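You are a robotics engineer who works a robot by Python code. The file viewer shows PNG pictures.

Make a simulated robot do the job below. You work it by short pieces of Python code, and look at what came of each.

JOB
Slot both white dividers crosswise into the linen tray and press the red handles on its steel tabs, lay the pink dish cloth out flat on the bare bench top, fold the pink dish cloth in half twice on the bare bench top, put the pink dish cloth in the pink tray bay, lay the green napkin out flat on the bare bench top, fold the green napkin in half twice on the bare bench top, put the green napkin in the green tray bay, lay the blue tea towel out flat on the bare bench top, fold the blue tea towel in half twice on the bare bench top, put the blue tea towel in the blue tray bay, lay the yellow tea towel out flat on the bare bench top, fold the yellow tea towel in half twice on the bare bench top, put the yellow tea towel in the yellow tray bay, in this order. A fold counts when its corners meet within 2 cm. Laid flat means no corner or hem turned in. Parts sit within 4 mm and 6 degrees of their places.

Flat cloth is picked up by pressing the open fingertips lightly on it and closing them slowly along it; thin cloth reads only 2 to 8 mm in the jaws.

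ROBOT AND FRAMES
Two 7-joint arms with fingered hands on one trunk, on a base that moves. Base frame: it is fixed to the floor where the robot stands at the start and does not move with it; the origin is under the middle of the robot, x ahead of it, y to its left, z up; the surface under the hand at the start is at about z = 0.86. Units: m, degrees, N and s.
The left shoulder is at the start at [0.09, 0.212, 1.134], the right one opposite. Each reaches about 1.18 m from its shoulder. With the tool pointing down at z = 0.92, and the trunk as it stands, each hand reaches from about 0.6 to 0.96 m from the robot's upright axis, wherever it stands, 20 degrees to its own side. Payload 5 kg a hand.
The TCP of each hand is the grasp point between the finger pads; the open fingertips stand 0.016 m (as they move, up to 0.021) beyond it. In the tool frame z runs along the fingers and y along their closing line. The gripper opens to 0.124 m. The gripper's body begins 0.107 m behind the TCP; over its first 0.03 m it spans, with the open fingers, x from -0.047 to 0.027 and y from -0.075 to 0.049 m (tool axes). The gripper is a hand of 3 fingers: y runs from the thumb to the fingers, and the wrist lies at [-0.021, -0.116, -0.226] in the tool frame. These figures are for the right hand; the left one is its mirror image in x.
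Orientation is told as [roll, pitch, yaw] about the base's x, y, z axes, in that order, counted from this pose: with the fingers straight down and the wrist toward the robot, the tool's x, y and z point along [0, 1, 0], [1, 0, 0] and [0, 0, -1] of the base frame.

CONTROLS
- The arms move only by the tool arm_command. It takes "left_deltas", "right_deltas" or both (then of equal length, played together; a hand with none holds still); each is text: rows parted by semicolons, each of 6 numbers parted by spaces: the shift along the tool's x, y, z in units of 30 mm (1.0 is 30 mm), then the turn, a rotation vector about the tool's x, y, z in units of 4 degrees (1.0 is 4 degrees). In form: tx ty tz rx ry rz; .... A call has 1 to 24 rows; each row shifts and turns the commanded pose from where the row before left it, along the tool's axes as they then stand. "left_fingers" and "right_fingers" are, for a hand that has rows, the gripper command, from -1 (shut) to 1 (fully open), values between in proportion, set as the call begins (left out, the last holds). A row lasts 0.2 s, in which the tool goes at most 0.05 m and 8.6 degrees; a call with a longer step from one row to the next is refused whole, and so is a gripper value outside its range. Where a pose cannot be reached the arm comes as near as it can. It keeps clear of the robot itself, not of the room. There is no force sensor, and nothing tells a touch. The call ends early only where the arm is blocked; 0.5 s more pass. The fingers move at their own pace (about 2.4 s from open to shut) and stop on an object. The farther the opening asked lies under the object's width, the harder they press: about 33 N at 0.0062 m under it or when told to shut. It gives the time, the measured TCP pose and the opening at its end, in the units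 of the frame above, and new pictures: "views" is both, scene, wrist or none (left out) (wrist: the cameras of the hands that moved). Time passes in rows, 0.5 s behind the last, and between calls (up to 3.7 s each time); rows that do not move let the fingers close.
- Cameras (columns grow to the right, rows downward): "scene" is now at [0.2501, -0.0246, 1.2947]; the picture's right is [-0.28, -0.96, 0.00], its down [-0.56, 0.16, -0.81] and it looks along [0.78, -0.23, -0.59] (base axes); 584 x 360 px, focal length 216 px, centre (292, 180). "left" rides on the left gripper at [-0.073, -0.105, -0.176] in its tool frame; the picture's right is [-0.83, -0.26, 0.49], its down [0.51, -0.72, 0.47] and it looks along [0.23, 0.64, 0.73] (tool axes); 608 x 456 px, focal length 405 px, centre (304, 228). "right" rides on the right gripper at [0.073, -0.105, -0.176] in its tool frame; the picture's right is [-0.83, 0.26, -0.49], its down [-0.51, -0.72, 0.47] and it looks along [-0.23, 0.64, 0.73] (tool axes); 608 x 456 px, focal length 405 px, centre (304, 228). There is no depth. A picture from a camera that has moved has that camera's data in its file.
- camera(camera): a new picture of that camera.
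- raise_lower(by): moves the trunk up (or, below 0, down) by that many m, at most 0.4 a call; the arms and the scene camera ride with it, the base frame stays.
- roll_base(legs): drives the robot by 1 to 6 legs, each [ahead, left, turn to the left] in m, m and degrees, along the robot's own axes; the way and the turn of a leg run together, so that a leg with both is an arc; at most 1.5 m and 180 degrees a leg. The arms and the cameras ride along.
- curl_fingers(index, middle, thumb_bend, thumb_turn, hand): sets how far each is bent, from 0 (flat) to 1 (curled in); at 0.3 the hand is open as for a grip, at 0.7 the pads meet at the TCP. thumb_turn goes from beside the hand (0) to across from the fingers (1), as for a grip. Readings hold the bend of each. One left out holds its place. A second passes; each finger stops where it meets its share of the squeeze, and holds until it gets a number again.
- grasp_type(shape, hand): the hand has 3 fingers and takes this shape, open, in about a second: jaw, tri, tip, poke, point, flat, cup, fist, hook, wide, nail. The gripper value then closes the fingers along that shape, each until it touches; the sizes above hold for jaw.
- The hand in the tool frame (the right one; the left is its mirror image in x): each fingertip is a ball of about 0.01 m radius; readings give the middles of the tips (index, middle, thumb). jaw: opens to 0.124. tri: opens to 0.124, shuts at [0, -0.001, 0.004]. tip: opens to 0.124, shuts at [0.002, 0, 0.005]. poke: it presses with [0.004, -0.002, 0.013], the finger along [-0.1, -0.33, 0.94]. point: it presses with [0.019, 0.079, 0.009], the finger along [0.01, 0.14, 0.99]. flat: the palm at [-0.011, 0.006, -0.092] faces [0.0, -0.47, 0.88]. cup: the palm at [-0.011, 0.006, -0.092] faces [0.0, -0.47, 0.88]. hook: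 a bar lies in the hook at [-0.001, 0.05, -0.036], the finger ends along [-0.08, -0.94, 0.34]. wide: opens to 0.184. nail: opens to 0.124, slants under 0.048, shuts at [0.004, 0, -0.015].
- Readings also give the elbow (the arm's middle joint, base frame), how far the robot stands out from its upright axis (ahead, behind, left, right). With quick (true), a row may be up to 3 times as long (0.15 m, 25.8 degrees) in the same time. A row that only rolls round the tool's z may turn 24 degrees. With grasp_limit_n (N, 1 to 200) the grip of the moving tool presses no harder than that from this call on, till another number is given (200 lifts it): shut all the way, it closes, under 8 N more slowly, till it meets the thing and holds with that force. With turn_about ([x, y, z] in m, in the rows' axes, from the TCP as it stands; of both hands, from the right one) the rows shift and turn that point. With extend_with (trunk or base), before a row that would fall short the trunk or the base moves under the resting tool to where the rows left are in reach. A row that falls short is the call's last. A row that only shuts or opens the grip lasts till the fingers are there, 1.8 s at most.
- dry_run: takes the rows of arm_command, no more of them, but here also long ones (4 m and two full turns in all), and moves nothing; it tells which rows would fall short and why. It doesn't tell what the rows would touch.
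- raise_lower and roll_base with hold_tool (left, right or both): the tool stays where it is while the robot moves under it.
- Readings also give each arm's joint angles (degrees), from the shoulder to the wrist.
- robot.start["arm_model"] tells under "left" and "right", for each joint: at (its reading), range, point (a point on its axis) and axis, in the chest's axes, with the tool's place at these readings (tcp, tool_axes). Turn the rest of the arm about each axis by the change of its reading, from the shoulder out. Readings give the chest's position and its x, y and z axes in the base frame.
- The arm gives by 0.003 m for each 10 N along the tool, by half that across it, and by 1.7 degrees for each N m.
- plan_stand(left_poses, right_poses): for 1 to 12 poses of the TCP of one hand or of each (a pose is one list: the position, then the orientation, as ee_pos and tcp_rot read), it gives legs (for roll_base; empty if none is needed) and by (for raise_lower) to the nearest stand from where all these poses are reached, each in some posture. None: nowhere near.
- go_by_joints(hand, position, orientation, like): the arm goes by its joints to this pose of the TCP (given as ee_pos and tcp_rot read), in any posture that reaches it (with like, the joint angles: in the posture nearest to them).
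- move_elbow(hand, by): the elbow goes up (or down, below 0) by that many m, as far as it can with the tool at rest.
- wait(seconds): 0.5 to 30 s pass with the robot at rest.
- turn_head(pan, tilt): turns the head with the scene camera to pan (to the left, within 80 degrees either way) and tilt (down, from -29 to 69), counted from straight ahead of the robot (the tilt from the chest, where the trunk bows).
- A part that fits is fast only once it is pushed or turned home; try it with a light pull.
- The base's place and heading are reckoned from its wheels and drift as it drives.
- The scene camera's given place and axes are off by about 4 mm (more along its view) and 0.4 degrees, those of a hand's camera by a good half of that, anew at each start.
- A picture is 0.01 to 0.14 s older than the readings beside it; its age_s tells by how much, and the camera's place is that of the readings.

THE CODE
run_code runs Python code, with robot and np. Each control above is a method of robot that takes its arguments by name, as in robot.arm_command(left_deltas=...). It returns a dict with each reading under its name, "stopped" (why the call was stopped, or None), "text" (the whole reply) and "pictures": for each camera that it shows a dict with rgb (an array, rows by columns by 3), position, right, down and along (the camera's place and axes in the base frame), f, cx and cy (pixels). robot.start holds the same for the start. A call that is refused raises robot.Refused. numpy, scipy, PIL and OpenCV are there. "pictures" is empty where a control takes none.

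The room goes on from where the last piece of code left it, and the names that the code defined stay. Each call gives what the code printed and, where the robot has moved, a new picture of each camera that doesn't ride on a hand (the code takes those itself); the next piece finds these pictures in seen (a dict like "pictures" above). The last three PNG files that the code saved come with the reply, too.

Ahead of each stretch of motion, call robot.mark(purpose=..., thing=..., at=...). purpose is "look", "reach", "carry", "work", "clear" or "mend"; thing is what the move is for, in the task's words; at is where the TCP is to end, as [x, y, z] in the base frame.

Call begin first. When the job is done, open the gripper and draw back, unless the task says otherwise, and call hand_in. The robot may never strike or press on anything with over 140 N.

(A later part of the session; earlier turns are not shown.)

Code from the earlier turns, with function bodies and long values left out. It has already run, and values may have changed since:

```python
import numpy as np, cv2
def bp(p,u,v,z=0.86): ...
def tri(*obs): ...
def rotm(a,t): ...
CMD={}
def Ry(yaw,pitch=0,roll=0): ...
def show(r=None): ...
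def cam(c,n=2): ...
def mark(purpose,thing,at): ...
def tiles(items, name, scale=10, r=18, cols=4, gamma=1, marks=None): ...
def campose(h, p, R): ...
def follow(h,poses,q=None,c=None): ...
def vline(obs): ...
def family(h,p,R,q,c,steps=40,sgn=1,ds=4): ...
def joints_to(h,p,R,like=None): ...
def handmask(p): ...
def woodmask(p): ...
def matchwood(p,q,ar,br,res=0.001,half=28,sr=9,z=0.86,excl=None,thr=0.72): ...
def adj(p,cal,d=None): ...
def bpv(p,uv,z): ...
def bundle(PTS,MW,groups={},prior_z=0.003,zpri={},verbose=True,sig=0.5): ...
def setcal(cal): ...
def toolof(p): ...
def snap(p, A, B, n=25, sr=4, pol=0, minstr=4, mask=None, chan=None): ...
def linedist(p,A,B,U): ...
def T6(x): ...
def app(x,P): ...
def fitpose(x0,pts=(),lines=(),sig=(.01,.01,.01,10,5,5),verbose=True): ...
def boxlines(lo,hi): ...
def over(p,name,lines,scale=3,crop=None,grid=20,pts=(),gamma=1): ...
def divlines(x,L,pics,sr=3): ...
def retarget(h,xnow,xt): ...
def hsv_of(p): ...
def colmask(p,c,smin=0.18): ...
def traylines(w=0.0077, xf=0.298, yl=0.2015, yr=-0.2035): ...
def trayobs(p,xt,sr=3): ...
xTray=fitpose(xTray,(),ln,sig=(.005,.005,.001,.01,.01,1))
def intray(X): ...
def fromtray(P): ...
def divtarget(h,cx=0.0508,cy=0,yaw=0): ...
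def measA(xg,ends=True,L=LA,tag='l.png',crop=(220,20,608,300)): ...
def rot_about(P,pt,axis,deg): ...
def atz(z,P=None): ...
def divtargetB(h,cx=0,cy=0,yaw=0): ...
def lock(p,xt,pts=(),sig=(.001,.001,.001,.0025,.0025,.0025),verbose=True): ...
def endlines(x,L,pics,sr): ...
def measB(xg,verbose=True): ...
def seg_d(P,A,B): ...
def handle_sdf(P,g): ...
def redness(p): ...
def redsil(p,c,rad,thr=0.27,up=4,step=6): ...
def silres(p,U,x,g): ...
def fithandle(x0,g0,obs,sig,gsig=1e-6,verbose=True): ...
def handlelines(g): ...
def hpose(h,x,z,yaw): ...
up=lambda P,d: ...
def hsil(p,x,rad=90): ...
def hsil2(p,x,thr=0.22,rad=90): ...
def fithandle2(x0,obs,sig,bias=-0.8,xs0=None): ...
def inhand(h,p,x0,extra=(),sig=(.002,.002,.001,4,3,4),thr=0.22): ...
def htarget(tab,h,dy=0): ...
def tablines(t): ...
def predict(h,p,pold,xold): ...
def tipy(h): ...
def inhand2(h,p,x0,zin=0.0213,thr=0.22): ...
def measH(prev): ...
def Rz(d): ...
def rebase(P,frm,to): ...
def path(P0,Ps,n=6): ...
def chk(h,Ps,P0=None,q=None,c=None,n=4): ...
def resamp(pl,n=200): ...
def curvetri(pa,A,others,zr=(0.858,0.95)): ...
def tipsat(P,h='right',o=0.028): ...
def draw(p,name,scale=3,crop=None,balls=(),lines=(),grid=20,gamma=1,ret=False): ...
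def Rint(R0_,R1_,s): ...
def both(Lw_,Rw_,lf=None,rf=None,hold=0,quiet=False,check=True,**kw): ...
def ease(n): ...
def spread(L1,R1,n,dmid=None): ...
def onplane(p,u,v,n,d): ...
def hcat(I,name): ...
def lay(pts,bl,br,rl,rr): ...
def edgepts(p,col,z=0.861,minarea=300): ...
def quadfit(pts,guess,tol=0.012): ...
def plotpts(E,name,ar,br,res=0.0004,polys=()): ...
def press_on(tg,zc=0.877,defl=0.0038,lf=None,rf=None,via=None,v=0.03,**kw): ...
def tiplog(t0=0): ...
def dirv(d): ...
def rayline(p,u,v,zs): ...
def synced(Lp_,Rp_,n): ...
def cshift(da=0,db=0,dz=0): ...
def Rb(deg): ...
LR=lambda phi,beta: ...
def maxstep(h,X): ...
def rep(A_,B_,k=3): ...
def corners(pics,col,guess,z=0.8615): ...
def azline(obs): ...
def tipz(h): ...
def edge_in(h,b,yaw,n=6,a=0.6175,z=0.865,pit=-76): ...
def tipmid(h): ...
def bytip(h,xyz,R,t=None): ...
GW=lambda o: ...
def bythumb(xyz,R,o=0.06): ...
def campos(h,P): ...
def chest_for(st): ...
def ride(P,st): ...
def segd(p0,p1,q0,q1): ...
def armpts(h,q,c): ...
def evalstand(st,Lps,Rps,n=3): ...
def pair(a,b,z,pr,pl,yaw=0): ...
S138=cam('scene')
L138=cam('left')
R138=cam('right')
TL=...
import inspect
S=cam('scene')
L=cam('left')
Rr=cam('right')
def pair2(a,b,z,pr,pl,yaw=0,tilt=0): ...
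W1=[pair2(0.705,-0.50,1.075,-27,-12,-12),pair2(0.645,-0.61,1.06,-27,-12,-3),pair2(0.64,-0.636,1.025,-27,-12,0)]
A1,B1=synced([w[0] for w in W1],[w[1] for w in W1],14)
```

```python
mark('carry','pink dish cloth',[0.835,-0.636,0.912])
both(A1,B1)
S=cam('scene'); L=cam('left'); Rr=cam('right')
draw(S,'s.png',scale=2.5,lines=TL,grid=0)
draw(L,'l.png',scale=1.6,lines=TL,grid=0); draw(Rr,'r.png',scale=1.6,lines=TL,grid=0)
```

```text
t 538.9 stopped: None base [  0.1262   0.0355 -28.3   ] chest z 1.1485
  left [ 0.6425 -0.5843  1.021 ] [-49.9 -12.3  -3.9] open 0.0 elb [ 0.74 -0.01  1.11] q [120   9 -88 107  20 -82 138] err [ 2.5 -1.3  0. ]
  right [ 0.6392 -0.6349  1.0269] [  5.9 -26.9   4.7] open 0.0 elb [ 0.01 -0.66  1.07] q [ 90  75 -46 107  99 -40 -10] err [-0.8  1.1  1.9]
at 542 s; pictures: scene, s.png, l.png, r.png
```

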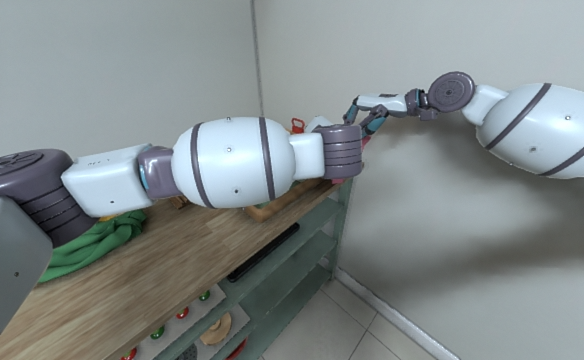

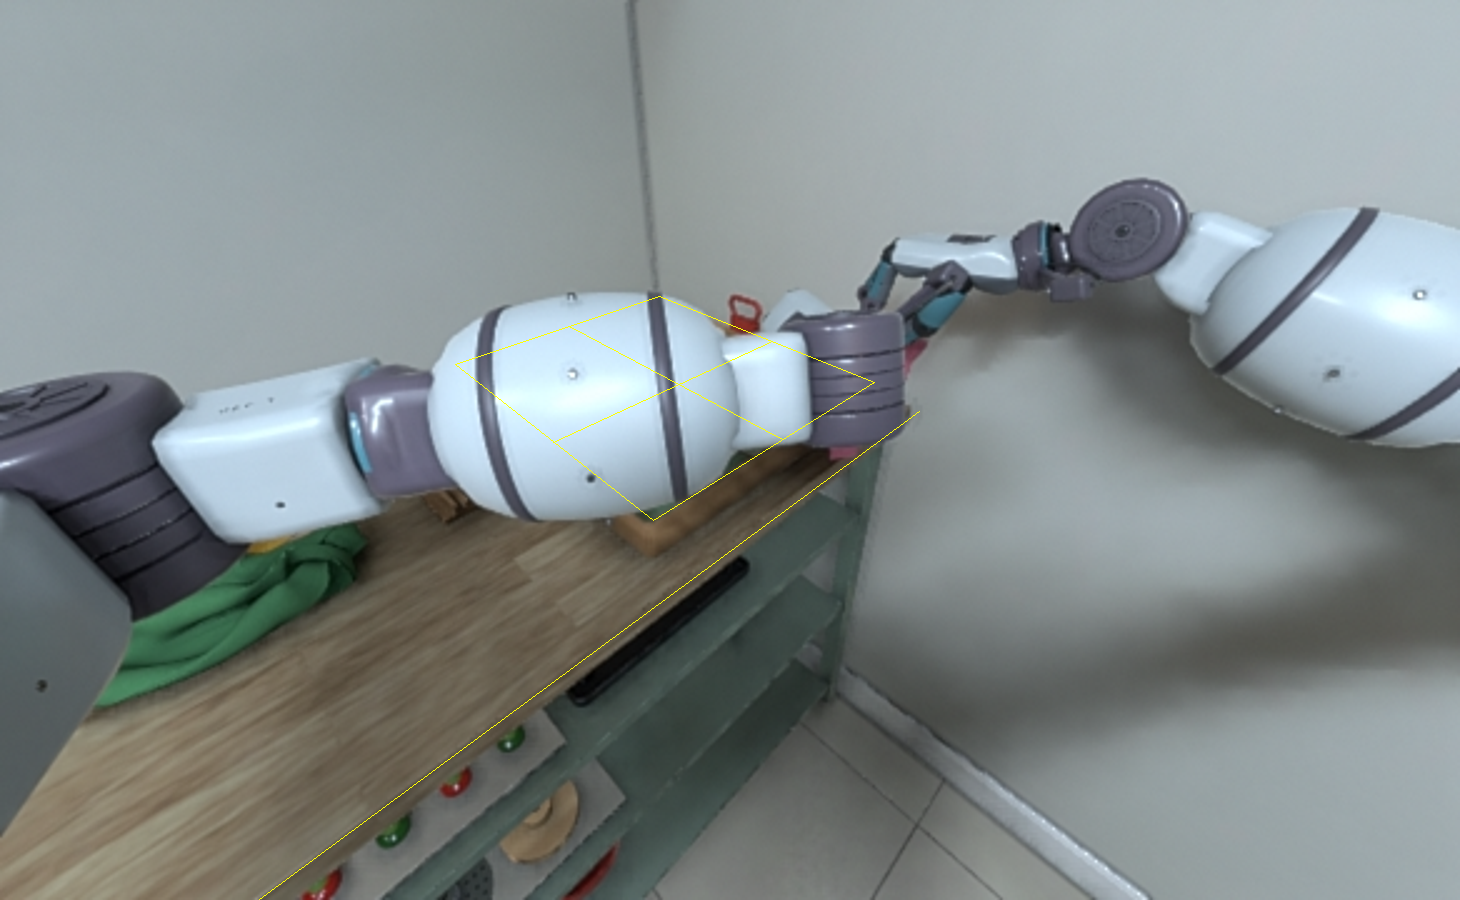

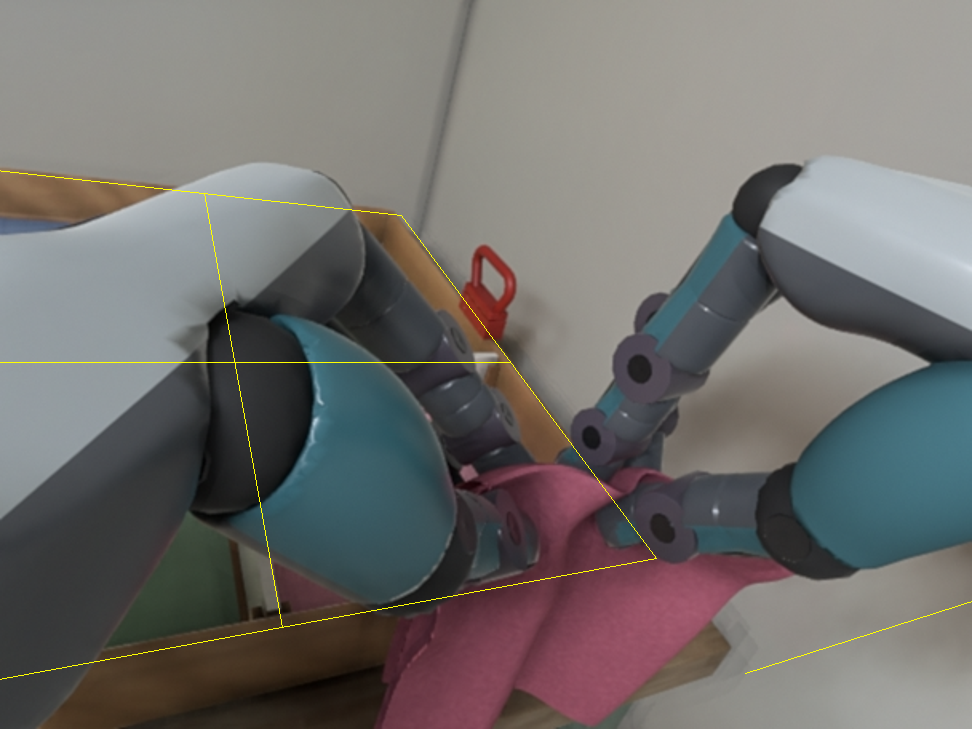

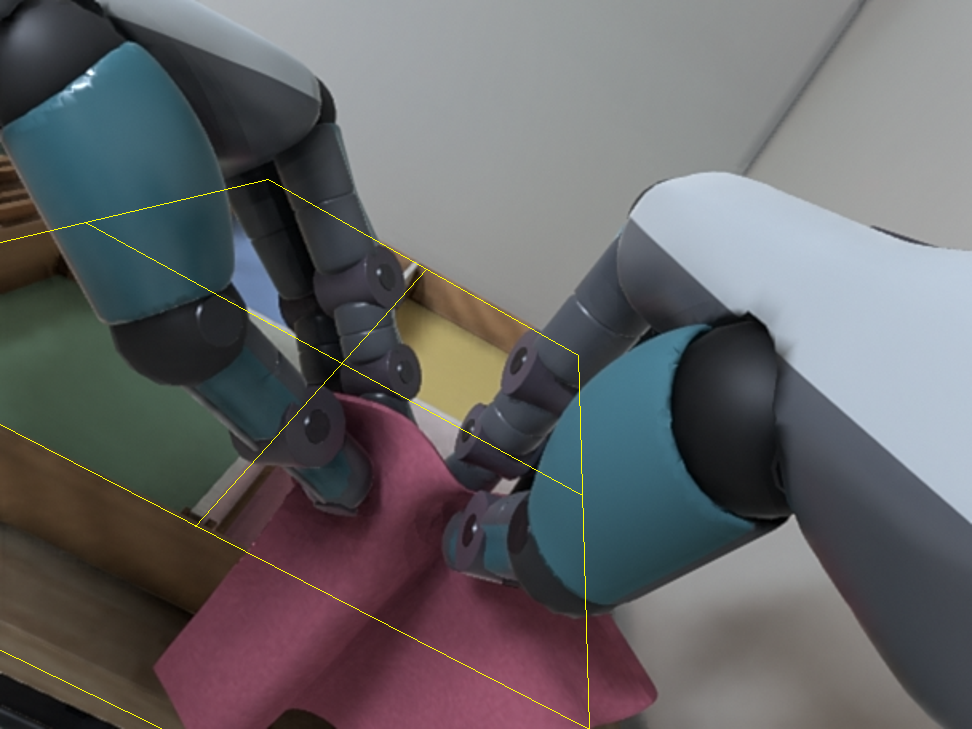

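```python
print(tri((L,495,358),(Rr,410.6,435.6)))
W2=[pair2(0.70,-0.633,0.985,-20,-6,0,2),pair2(0.775,-0.633,0.945,-7,3,0,4),pair2(0.843,-0.633,0.906,6,12,0,4)]
A2,B2=synced([w[0] for w in W2],[w[1] for w in W2],16)
rep(A2,B2)
for x,y in zip(A2,B2): print(np.round(y[0],3),np.round(x[0],3),np.round(np.linalg.norm(campos('left',x)-campos('right',y)),3))
o=follow('right',B2); print(o[-1])
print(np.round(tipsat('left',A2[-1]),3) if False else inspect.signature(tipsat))
```

```text
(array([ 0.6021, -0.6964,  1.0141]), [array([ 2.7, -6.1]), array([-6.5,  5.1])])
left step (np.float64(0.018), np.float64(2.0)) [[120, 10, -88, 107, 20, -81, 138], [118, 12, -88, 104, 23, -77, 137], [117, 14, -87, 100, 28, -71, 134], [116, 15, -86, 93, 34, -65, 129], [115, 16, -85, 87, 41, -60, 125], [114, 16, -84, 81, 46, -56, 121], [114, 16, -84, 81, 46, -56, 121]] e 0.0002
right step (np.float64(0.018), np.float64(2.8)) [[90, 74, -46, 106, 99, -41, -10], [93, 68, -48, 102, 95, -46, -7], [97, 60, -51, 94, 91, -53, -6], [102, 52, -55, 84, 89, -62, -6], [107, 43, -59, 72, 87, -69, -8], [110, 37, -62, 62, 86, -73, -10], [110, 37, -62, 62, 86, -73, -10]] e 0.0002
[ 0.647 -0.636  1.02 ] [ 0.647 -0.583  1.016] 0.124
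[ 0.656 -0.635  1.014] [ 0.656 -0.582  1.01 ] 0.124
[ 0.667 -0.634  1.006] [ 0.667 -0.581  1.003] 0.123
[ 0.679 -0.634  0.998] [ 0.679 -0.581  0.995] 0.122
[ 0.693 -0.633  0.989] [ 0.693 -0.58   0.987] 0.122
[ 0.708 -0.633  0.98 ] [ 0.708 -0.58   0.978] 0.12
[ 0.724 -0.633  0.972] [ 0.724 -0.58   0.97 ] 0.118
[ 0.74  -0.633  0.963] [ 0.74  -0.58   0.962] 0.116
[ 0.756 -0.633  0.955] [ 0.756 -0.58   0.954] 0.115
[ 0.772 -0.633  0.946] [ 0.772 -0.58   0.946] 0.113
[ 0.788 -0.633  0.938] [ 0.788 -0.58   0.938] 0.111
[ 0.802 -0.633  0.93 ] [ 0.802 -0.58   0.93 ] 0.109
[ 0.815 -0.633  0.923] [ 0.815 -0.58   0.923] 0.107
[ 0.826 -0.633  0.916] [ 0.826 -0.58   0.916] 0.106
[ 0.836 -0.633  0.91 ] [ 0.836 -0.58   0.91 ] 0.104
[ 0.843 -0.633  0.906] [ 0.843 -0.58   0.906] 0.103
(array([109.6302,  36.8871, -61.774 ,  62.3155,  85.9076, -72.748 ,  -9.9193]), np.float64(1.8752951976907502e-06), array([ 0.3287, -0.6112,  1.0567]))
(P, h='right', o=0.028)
at 542 s; pictures: none, as the robot has not moved
```

```python
both(A2,B2)
S=cam('scene'); L=cam('left'); Rr=cam('right')
TL2=[[np.array(x)+np.array([0.008,0.007,0]) for x in ln] for ln in TL]
draw(S,'s.png',scale=5,crop=(200,90,420,230),lines=TL2,grid=0)
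draw(L,'l.png',scale=1.6,lines=TL2,grid=0); draw(Rr,'r.png',scale=1.6,lines=TL2,grid=0)
```

```text
t 550.4 stopped: None base [  0.1262   0.0355 -28.3   ] chest z 1.1493
  left [ 0.8392 -0.5823  0.9091] [-46.   11.7  -2.8] open 0.0 elb [0.76 0.04 1.06] q [113  15 -83  81  45 -57 121] err [-3.8 -2.5  3.4]
  right [ 0.8431 -0.6322  0.9072] [9.8 5.5 5.4] open 0.0 elb [ 0.33 -0.61  1.06] q [110  36 -62  62  86 -73 -10] err [0.1 0.8 1.2]
at 553 s; pictures: scene, s.png, l.png, r.png
```

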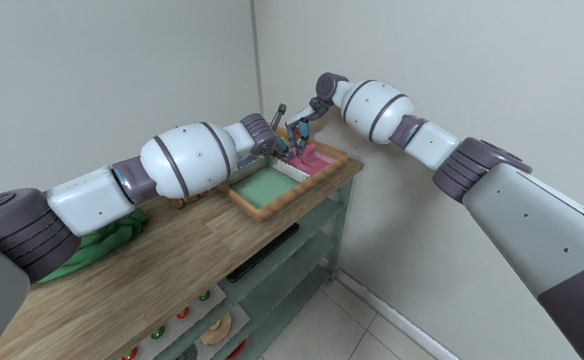

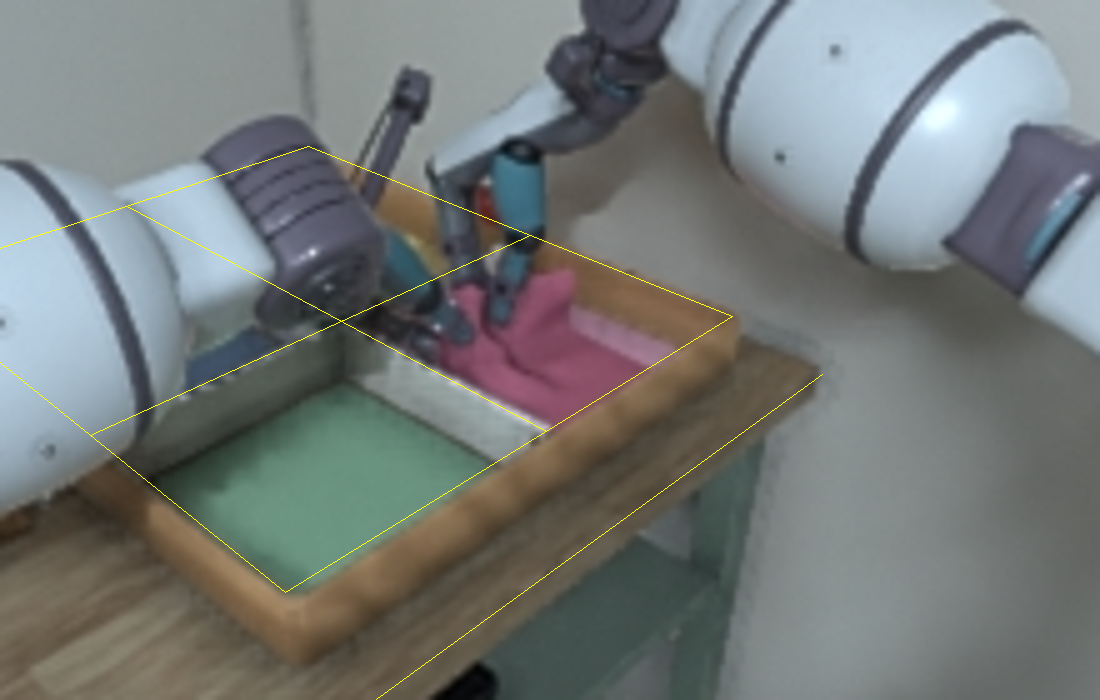

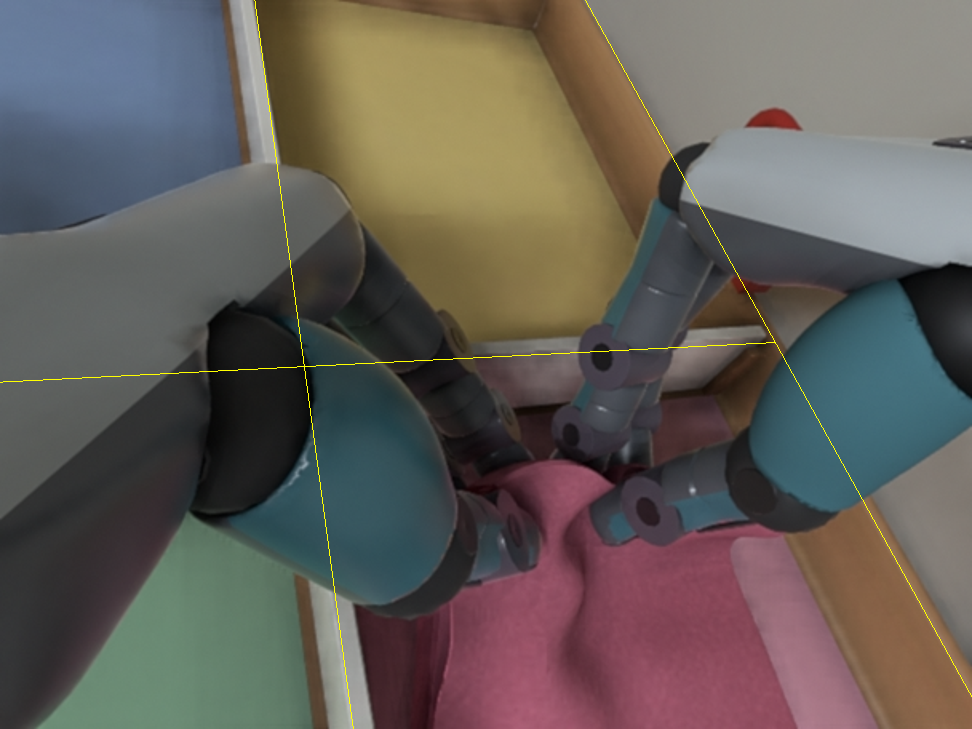

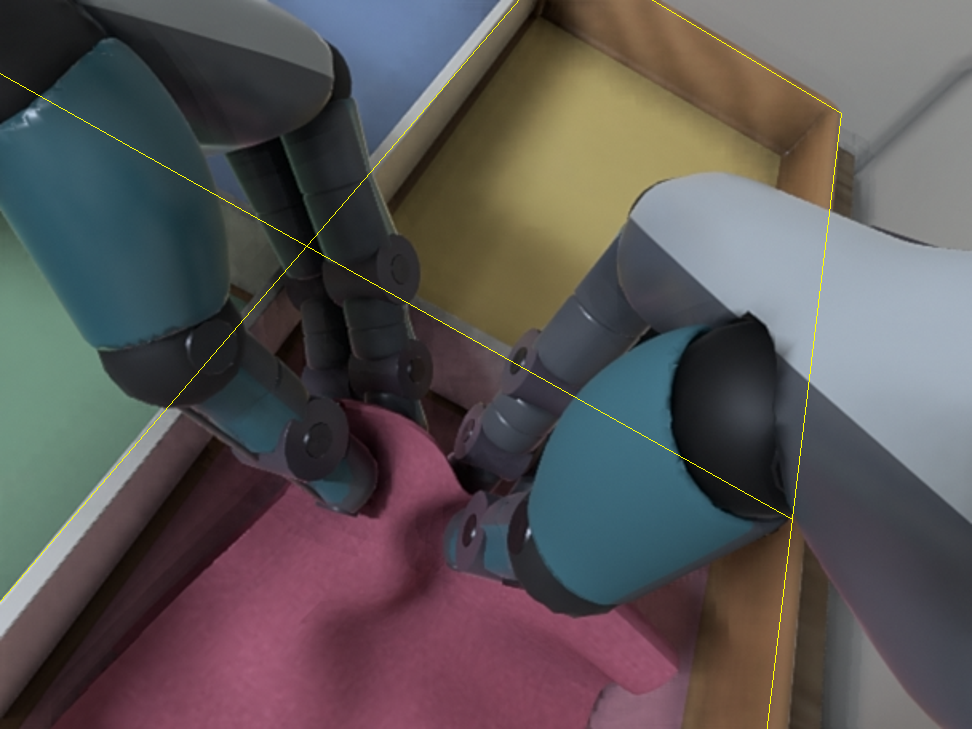

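```python
S=cam('scene',4)
print('corner',tri((L,490,335),(Rr,424,417)), tri((S,314,144.3),(Rr,424,417)))
for uv in [(599/1.6,700/1.6),(588/1.6,728/1.6),(640/1.6,693/1.6)]: print(uv,np.round(bp(Rr,*uv,0.872),3))
for uv in [(735/1.6,545/1.6),(795/1.6,728/1.6),(435/1.6,728/1.6),(452/1.6,600/1.6)]: print('L',np.round(bp(L,*uv,0.872),3))
print(np.round(tipz('left'),4),np.round(tipz('right'),4))
draw(S,'s.png',scale=12,crop=(275,125,355,185),grid=10)
draw(Rr,'r.png',scale=4,crop=(270,330,480,456),grid=20)
draw(L,'l.png',scale=4,crop=(260,270,560,456),grid=20)
```

```text
corner (array([ 0.8191, -0.7045,  0.9037]), [array([  2.4, -11. ]), array([-10. ,   9.3])]) (array([ 0.8209, -0.7016,  0.9167]), [array([-0.1, -0. ]), array([0.3, 0.6])])
(374.375, 437.5) [ 0.813 -0.7    0.872]
(367.5, 455.0) [ 0.803 -0.699  0.872]
(400.0, 433.125) [ 0.822 -0.714  0.872]
L [ 0.819 -0.703  0.872]
L [ 0.751 -0.694  0.872]
L [ 0.784 -0.562  0.872]
L [ 0.82  -0.576  0.872]
[[ 0.8476 -0.5923  0.9099]
 [ 0.8393 -0.5762  0.8935]
 [ 0.8247 -0.5842  0.9097]] [[ 0.8476 -0.6212  0.9019]
 [ 0.8465 -0.6458  0.8991]
 [ 0.8299 -0.6327  0.9037]]
at 553 s; pictures: s.png, r.png, l.png
```

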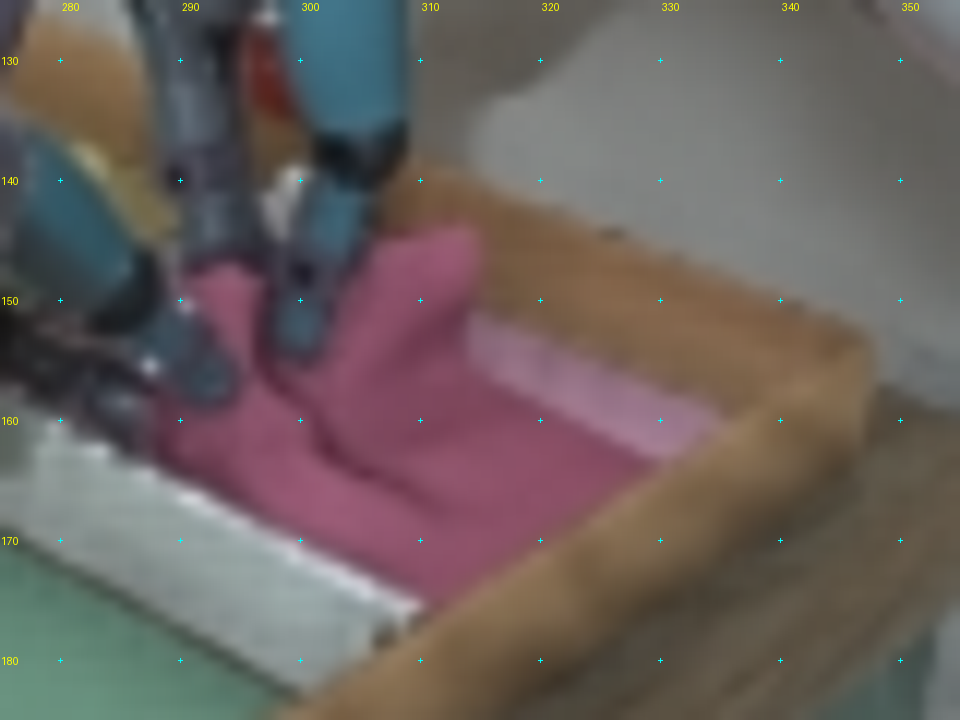

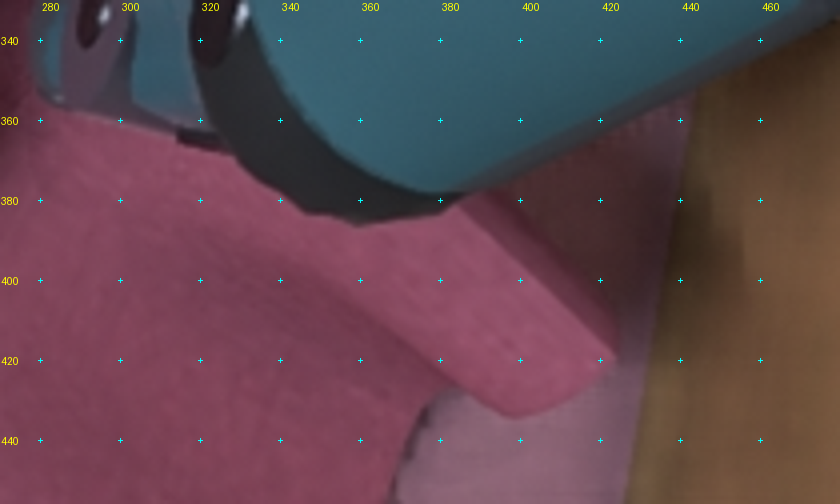

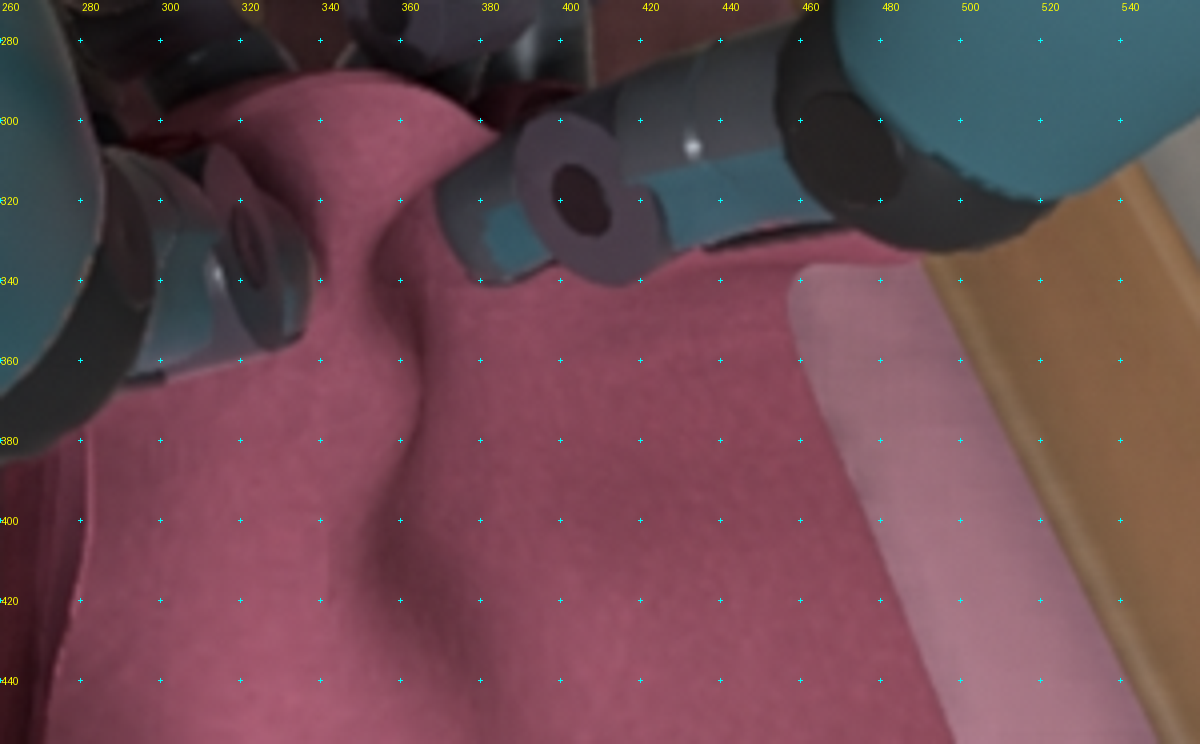

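```python
Lp,LR=CMD['left']; Rp,RR=CMD['right']
L1=(Lp+np.array([-0.004,0,0.002]),LR)
L2=(Lp+np.array([0.0,0.055,0.075]),LR)
R2=(np.array([0.845,-0.634,0.897]),Ry(22,17,6))
A=[(Lp+(L1[0]-Lp)*s,LR) for s in (0.3,0.6,0.85,1)]+[(L1[0]+(L2[0]-L1[0])*s,LR) for s in ease(6)]
B=[(Rp,RR)]*4+[(Rp+(R2[0]-Rp)*s,Rint(RR,R2[1],s)) for s in ease(6)]
rep(A,B)
print([round(float(np.linalg.norm(campos('left',x)-campos('right',y))),3) for x,y in zip(A,B)])
print('wrist',R2[0]+R2[1]@np.array([-0.021,-0.116,-0.226]), np.round(tipsat(R2,'right',0.0),3), np.round(tipsat(R2,'right',0.045),3))
```

```text
left step (np.float64(0.019), np.float64(0.0)) [[113, 16, -83, 81, 46, -57, 120], [113, 16, -83, 82, 45, -57, 120], [115, 19, -82, 86, 48, -60, 120], [117, 22, -81, 90, 50, -62, 119], [117, 22, -81, 90, 50, -62, 119]] e 0.0001
right step (np.float64(0.002), np.float64(4.3)) [[110, 37, -62, 62, 86, -73, -10], [110, 37, -62, 62, 86, -73, -10], [112, 32, -64, 55, 87, -79, -20], [115, 28, -67, 47, 86, -85, -31], [115, 28, -67, 47, 86, -85, -31]] e 0.0
[0.103, 0.103, 0.102, 0.102, 0.109, 0.12, 0.134, 0.149, 0.162, 0.171]
wrist [ 0.8192 -0.6924  1.1438] [[ 0.85  -0.623  0.89 ]
 [ 0.858 -0.645  0.888]
 [ 0.834 -0.638  0.897]] [[ 0.87  -0.615  0.884]
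 [ 0.878 -0.637  0.881]
 [ 0.814 -0.646  0.904]]
at 553 s; pictures: none, as the robot has not moved
```

```python
R2=(np.array([0.843,-0.634,0.897]),Ry(22,17,6))
B=[(Rp,RR)]*4+[(Rp+(R2[0]-Rp)*s,Rint(RR,R2[1],s)) for s in ease(6)]
mark('carry','pink dish cloth',R2[0])
both(A,B,lf=GW(0.045))
S=cam('scene',3); L=cam('left'); Rr=cam('right')
draw(S,'s.png',scale=10,crop=(265,115,365,195),grid=0)
draw(L,'l.png',scale=1.6,lines=TL2,grid=0); draw(Rr,'r.png',scale=1.6,lines=TL2,grid=0)
```

```text
t 556.2 stopped: None base [  0.1262   0.0355 -28.3   ] chest z 1.1496
  left [ 0.8437 -0.5252  0.9816] [-46.2  12.2  -2.9] open 0.0436 elb [0.78 0.09 1.1 ] q [117  22 -81  90  50 -62 120] err [ 0.7 -0.4  0.9]
  right [ 0.8432 -0.6331  0.8978] [ 5.6 17.1 21.9] open 0.0 elb [ 0.4  -0.57  1.09] q [115  28 -66  48  85 -85 -30] err [0.2 0.9 0.8]
at 556 s; pictures: scene, s.png, l.png, r.png
```

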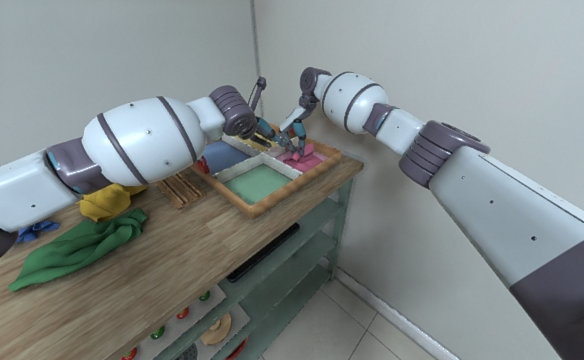

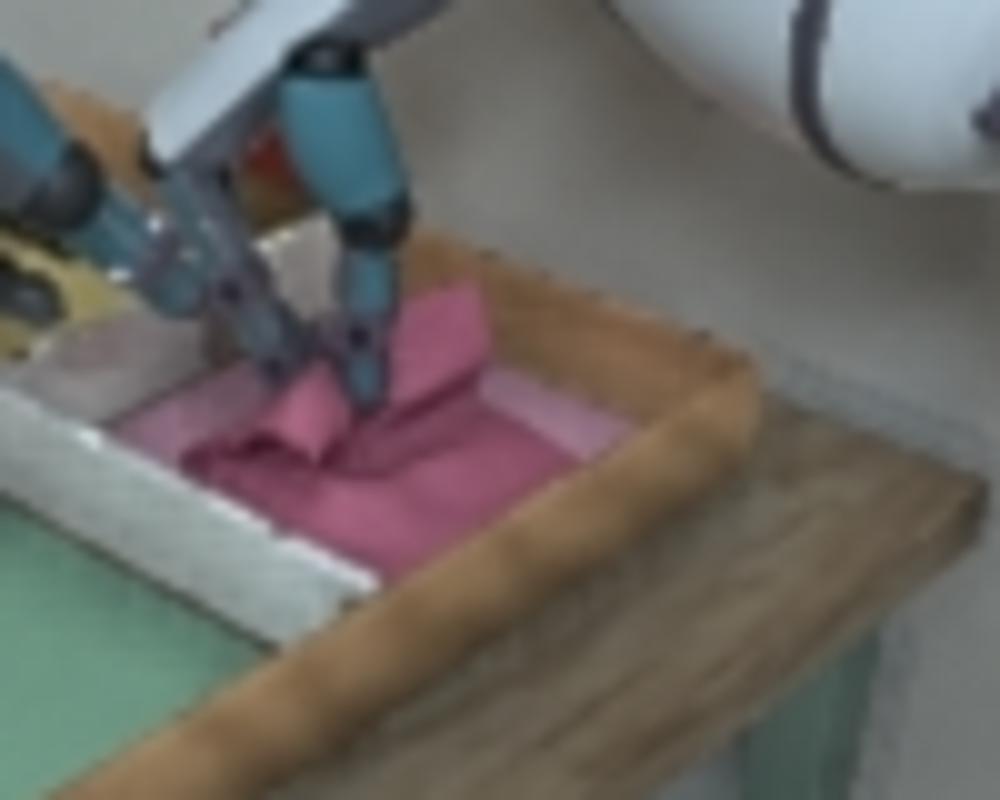

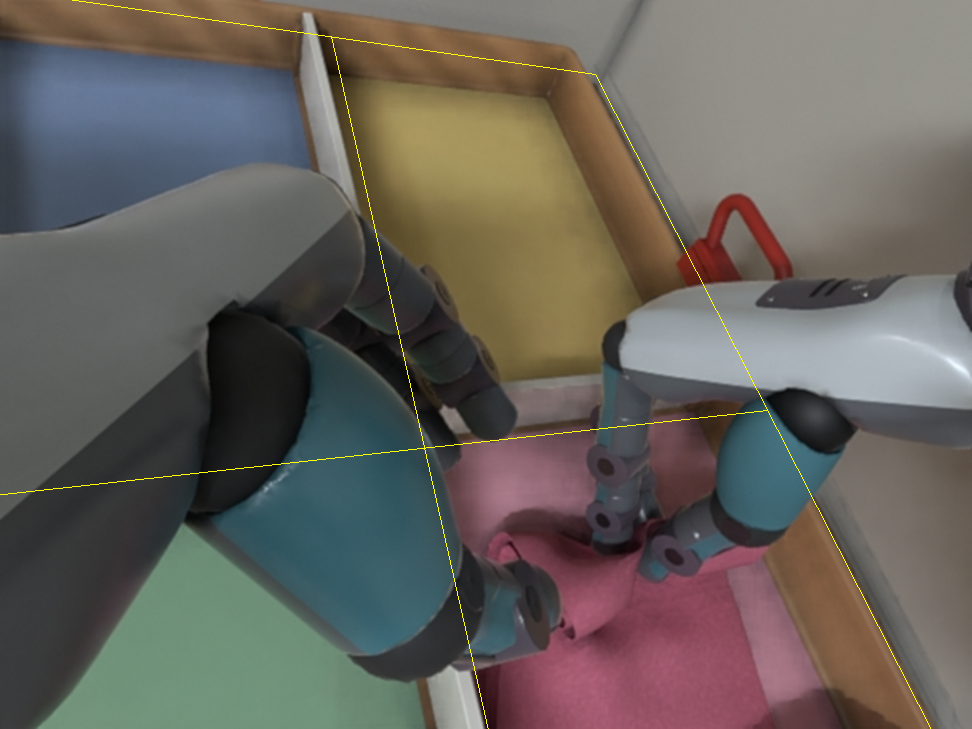

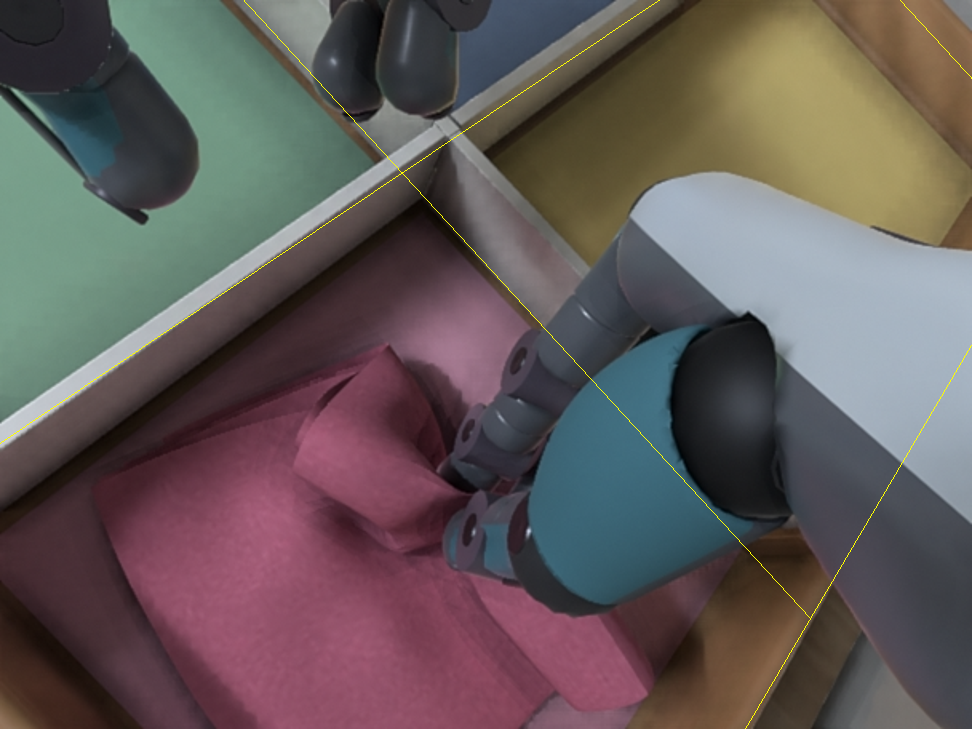

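```python
print('cross',np.round(bp(Rr,445/1.6,122/1.6,0.91),4))
print('cross floor corner',np.round(bp(Rr,422/1.6,205/1.6,0.868),4))
print('long div pts',[np.round(bp(Rr,u/1.6,v/1.6,0.91),4) for u,v in [(0,430),(200,290),(660,-10)]])
print('L cross div',[np.round(bp(L,u/1.6,v/1.6,0.91),4) for u,v in [(520,384),(595,378),(308,17)]])
print('near wall floor',[np.round(bp(Rr,u/1.6,v/1.6,0.867),4) for u,v in [(0,583),(140,728)]])
print('packet',[np.round(bp(Rr,u/1.6,v/1.6,0.872),4) for u,v in [(95,487),(212,728),(388,346),(555,695)]])
print('wing',tri((S,265+47.5,115+28.7),(Rr,653/1.6,688/1.6)))
print('left curl',tri((S,265+32,115+46.3),(Rr,296/1.6,470/1.6)),tri((L,575/1.6,640/1.6),(Rr,296/1.6,470/1.6)))
print(TL)
TL3=[[np.array(x)+np.array([0.028,0.009,0]) for x in ln] for ln in TL]
draw(S,'s.png',scale=5,crop=(180,90,400,230),lines=TL3,grid=0)
draw(L,'l.png',scale=1.6,lines=TL3,grid=0); draw(Rr,'r.png',scale=1.6,lines=TL3,grid=0)
```

```text
cross [ 0.923  -0.5238  0.91  ]
cross floor corner [ 0.917  -0.5314  0.868 ]
long div pts [array([ 0.7569, -0.5276,  0.91  ]), array([ 0.8177, -0.5258,  0.91  ]), array([ 1.0592, -0.5269,  0.91  ])]
L cross div [array([ 0.9242, -0.5886,  0.91  ]), array([ 0.9245, -0.6335,  0.91  ]), array([ 1.2169, -0.5185,  0.91  ])]
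near wall floor [array([ 0.7257, -0.5495,  0.867 ]), array([ 0.727 , -0.6088,  0.867 ])]
packet [array([ 0.7606, -0.5448,  0.872 ]), array([ 0.7409, -0.6233,  0.872 ]), array([ 0.8625, -0.5685,  0.872 ]), array([ 0.821 , -0.6998,  0.872 ])]
wing (array([ 0.8359, -0.7068,  0.9114]), [array([-0.4,  0.1]), array([0.6, 4. ])])
left curl (array([ 0.8033, -0.5846,  0.8971]), [array([-0.6, -0.1]), array([-0.8,  4.3])]) (array([ 0.8041, -0.5833,  0.8975]), [array([-0.2, -1.2]), array([-1.3,  1. ])])
[[(0.685, -0.333, 0.912), (1.187, -0.333, 0.912), (1.187, -0.744, 0.912), (0.685, -0.744, 0.912), (0.685, -0.333, 0.912)], [(0.685, -0.538, 0.912), (1.187, -0.538, 0.912)], [(0.886, -0.333, 0.912), (0.886, -0.744, 0.912)], [(0.633, 0.3, 0.86), (0.633, -0.8, 0.86)]]
at 556 s; pictures: s.png, l.png, r.png
```

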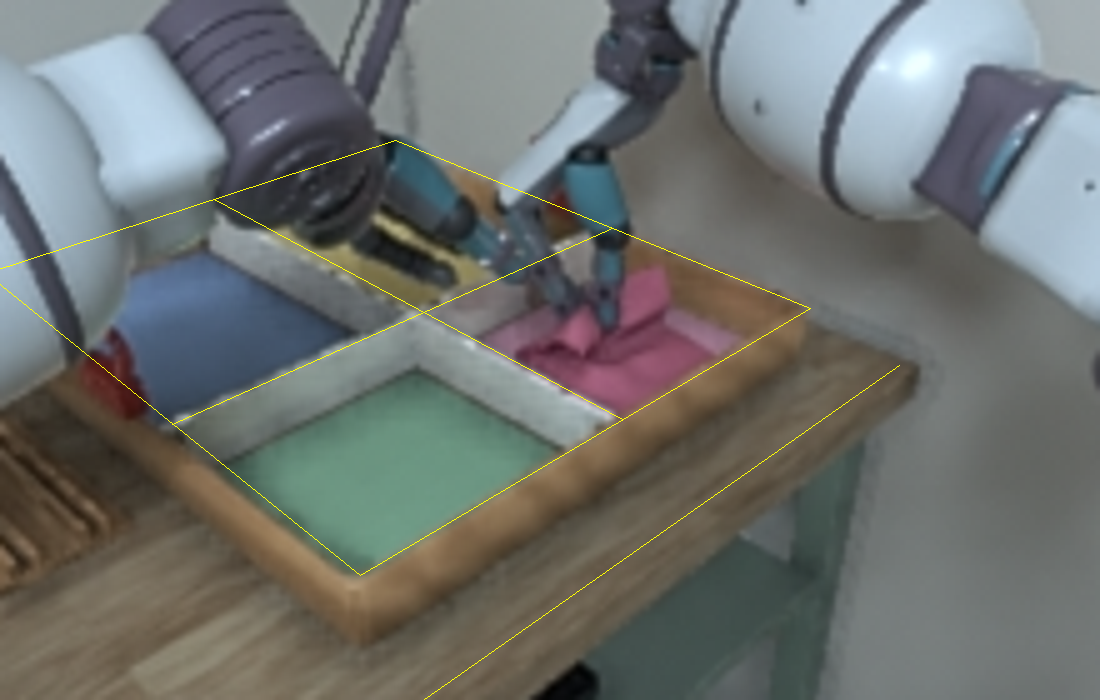

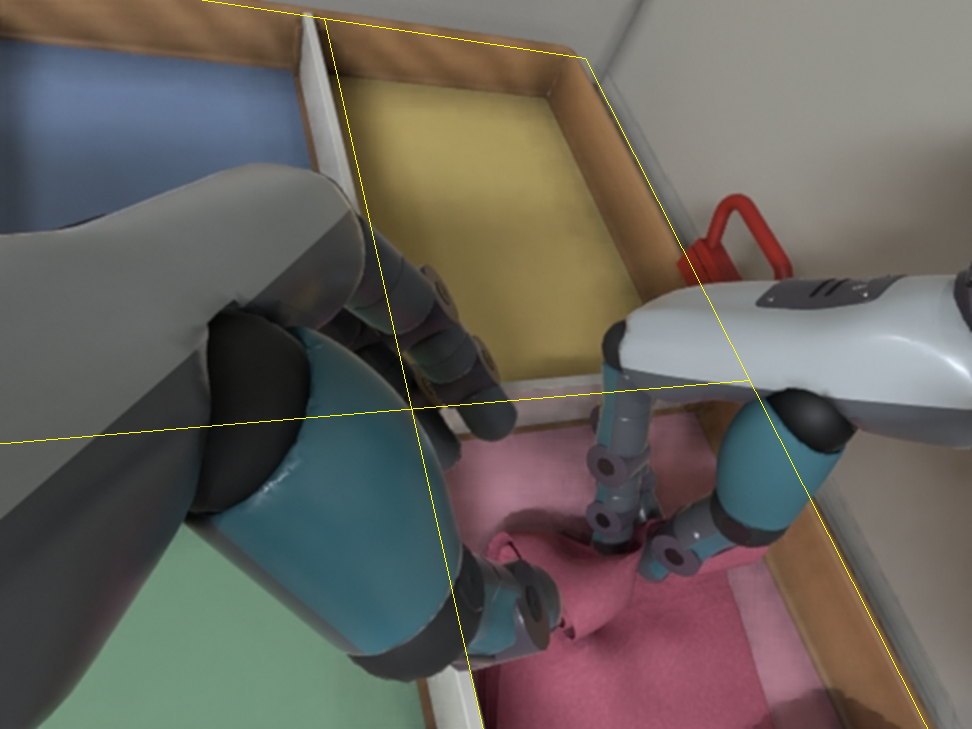

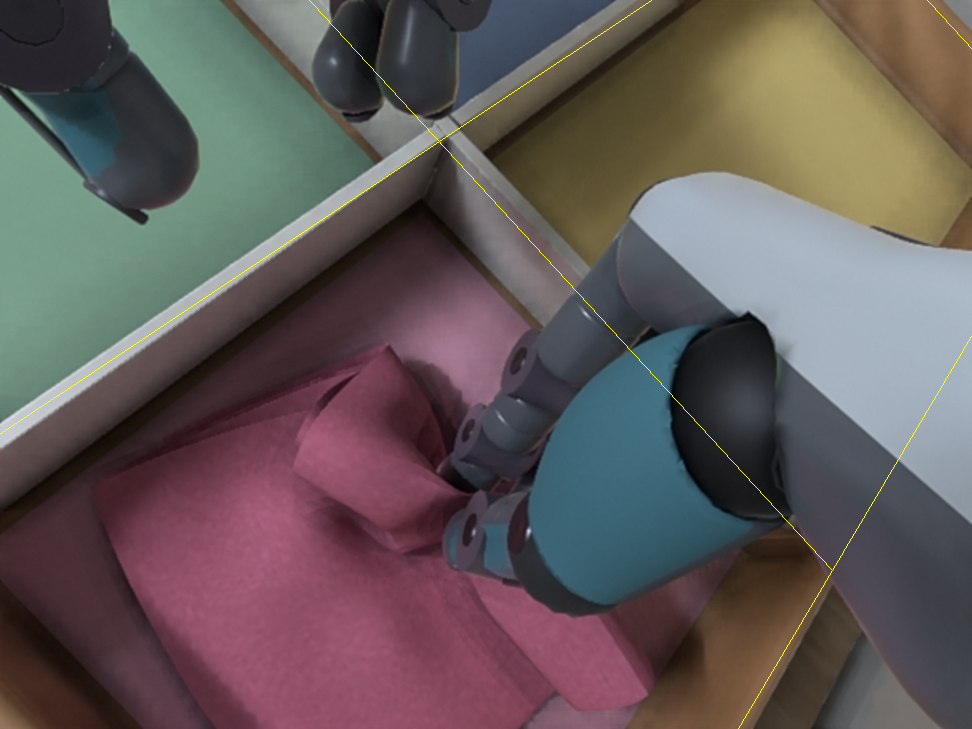

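```python
R3=(np.array([0.876,-0.644,0.917]),Ry(-8,17,4))
Rp,RR=CMD['right']
B=[(Rp+(R3[0]-Rp)*s+np.array([0,0,0.008*np.sin(np.pi*s)]),Rint(RR,R3[1],s)) for s in ease(8)]
Lp,LR=CMD['left']
rep(None,B)
print([round(float(np.linalg.norm(campos('left',CMD['left'])-campos('right',y))),3) for y in B])
print(np.round(tipsat(R3,'right',0.0),3))
mark('mend','pink dish cloth',R3[0])
both(None,B)
S=cam('scene',3); L=cam('left'); Rr=cam('right')
TL3=[[np.array(x)+np.array([0.035,0.011,-0.002]) for x in ln] for ln in TL[:3]]
draw(S,'s.png',scale=10,crop=(260,115,360,195),grid=0)
draw(L,'l.png',scale=1.6,lines=TL3,grid=0); draw(Rr,'r.png',scale=1.6,lines=TL3,grid=0)
```

```text
right step (np.float64(0.007), np.float64(4.5)) [[115, 28, -66, 48, 85, -84, -28], [116, 28, -67, 48, 82, -82, -15], [117, 28, -68, 49, 78, -80, -2], [117, 28, -68, 49, 77, -80, 0]] e 0.0001
[0.168, 0.163, 0.158, 0.154, 0.152, 0.151, 0.152, 0.153]
[[ 0.885 -0.637  0.91 ]
 [ 0.882 -0.661  0.908]
 [ 0.865 -0.642  0.917]]
t 558.2 stopped: None base [  0.1262   0.0355 -28.3   ] chest z 1.1481
  left [ 0.8439 -0.5251  0.9815] [-46.2  12.2  -2.9] open 0.0436 elb [0.78 0.09 1.1 ] q [118  22 -81  90  50 -62 120] err [ 0.9 -0.2  0.8]
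  right [ 0.8762 -0.6432  0.9167] [ 3.8 17.2 -8.2] open 0.0 elb [ 0.4  -0.57  1.1 ] q [117  27 -69  49  77 -80   1] err [ 0.2  0.8 -0.3]
at 558 s; pictures: scene, s.png, l.png, r.png
```

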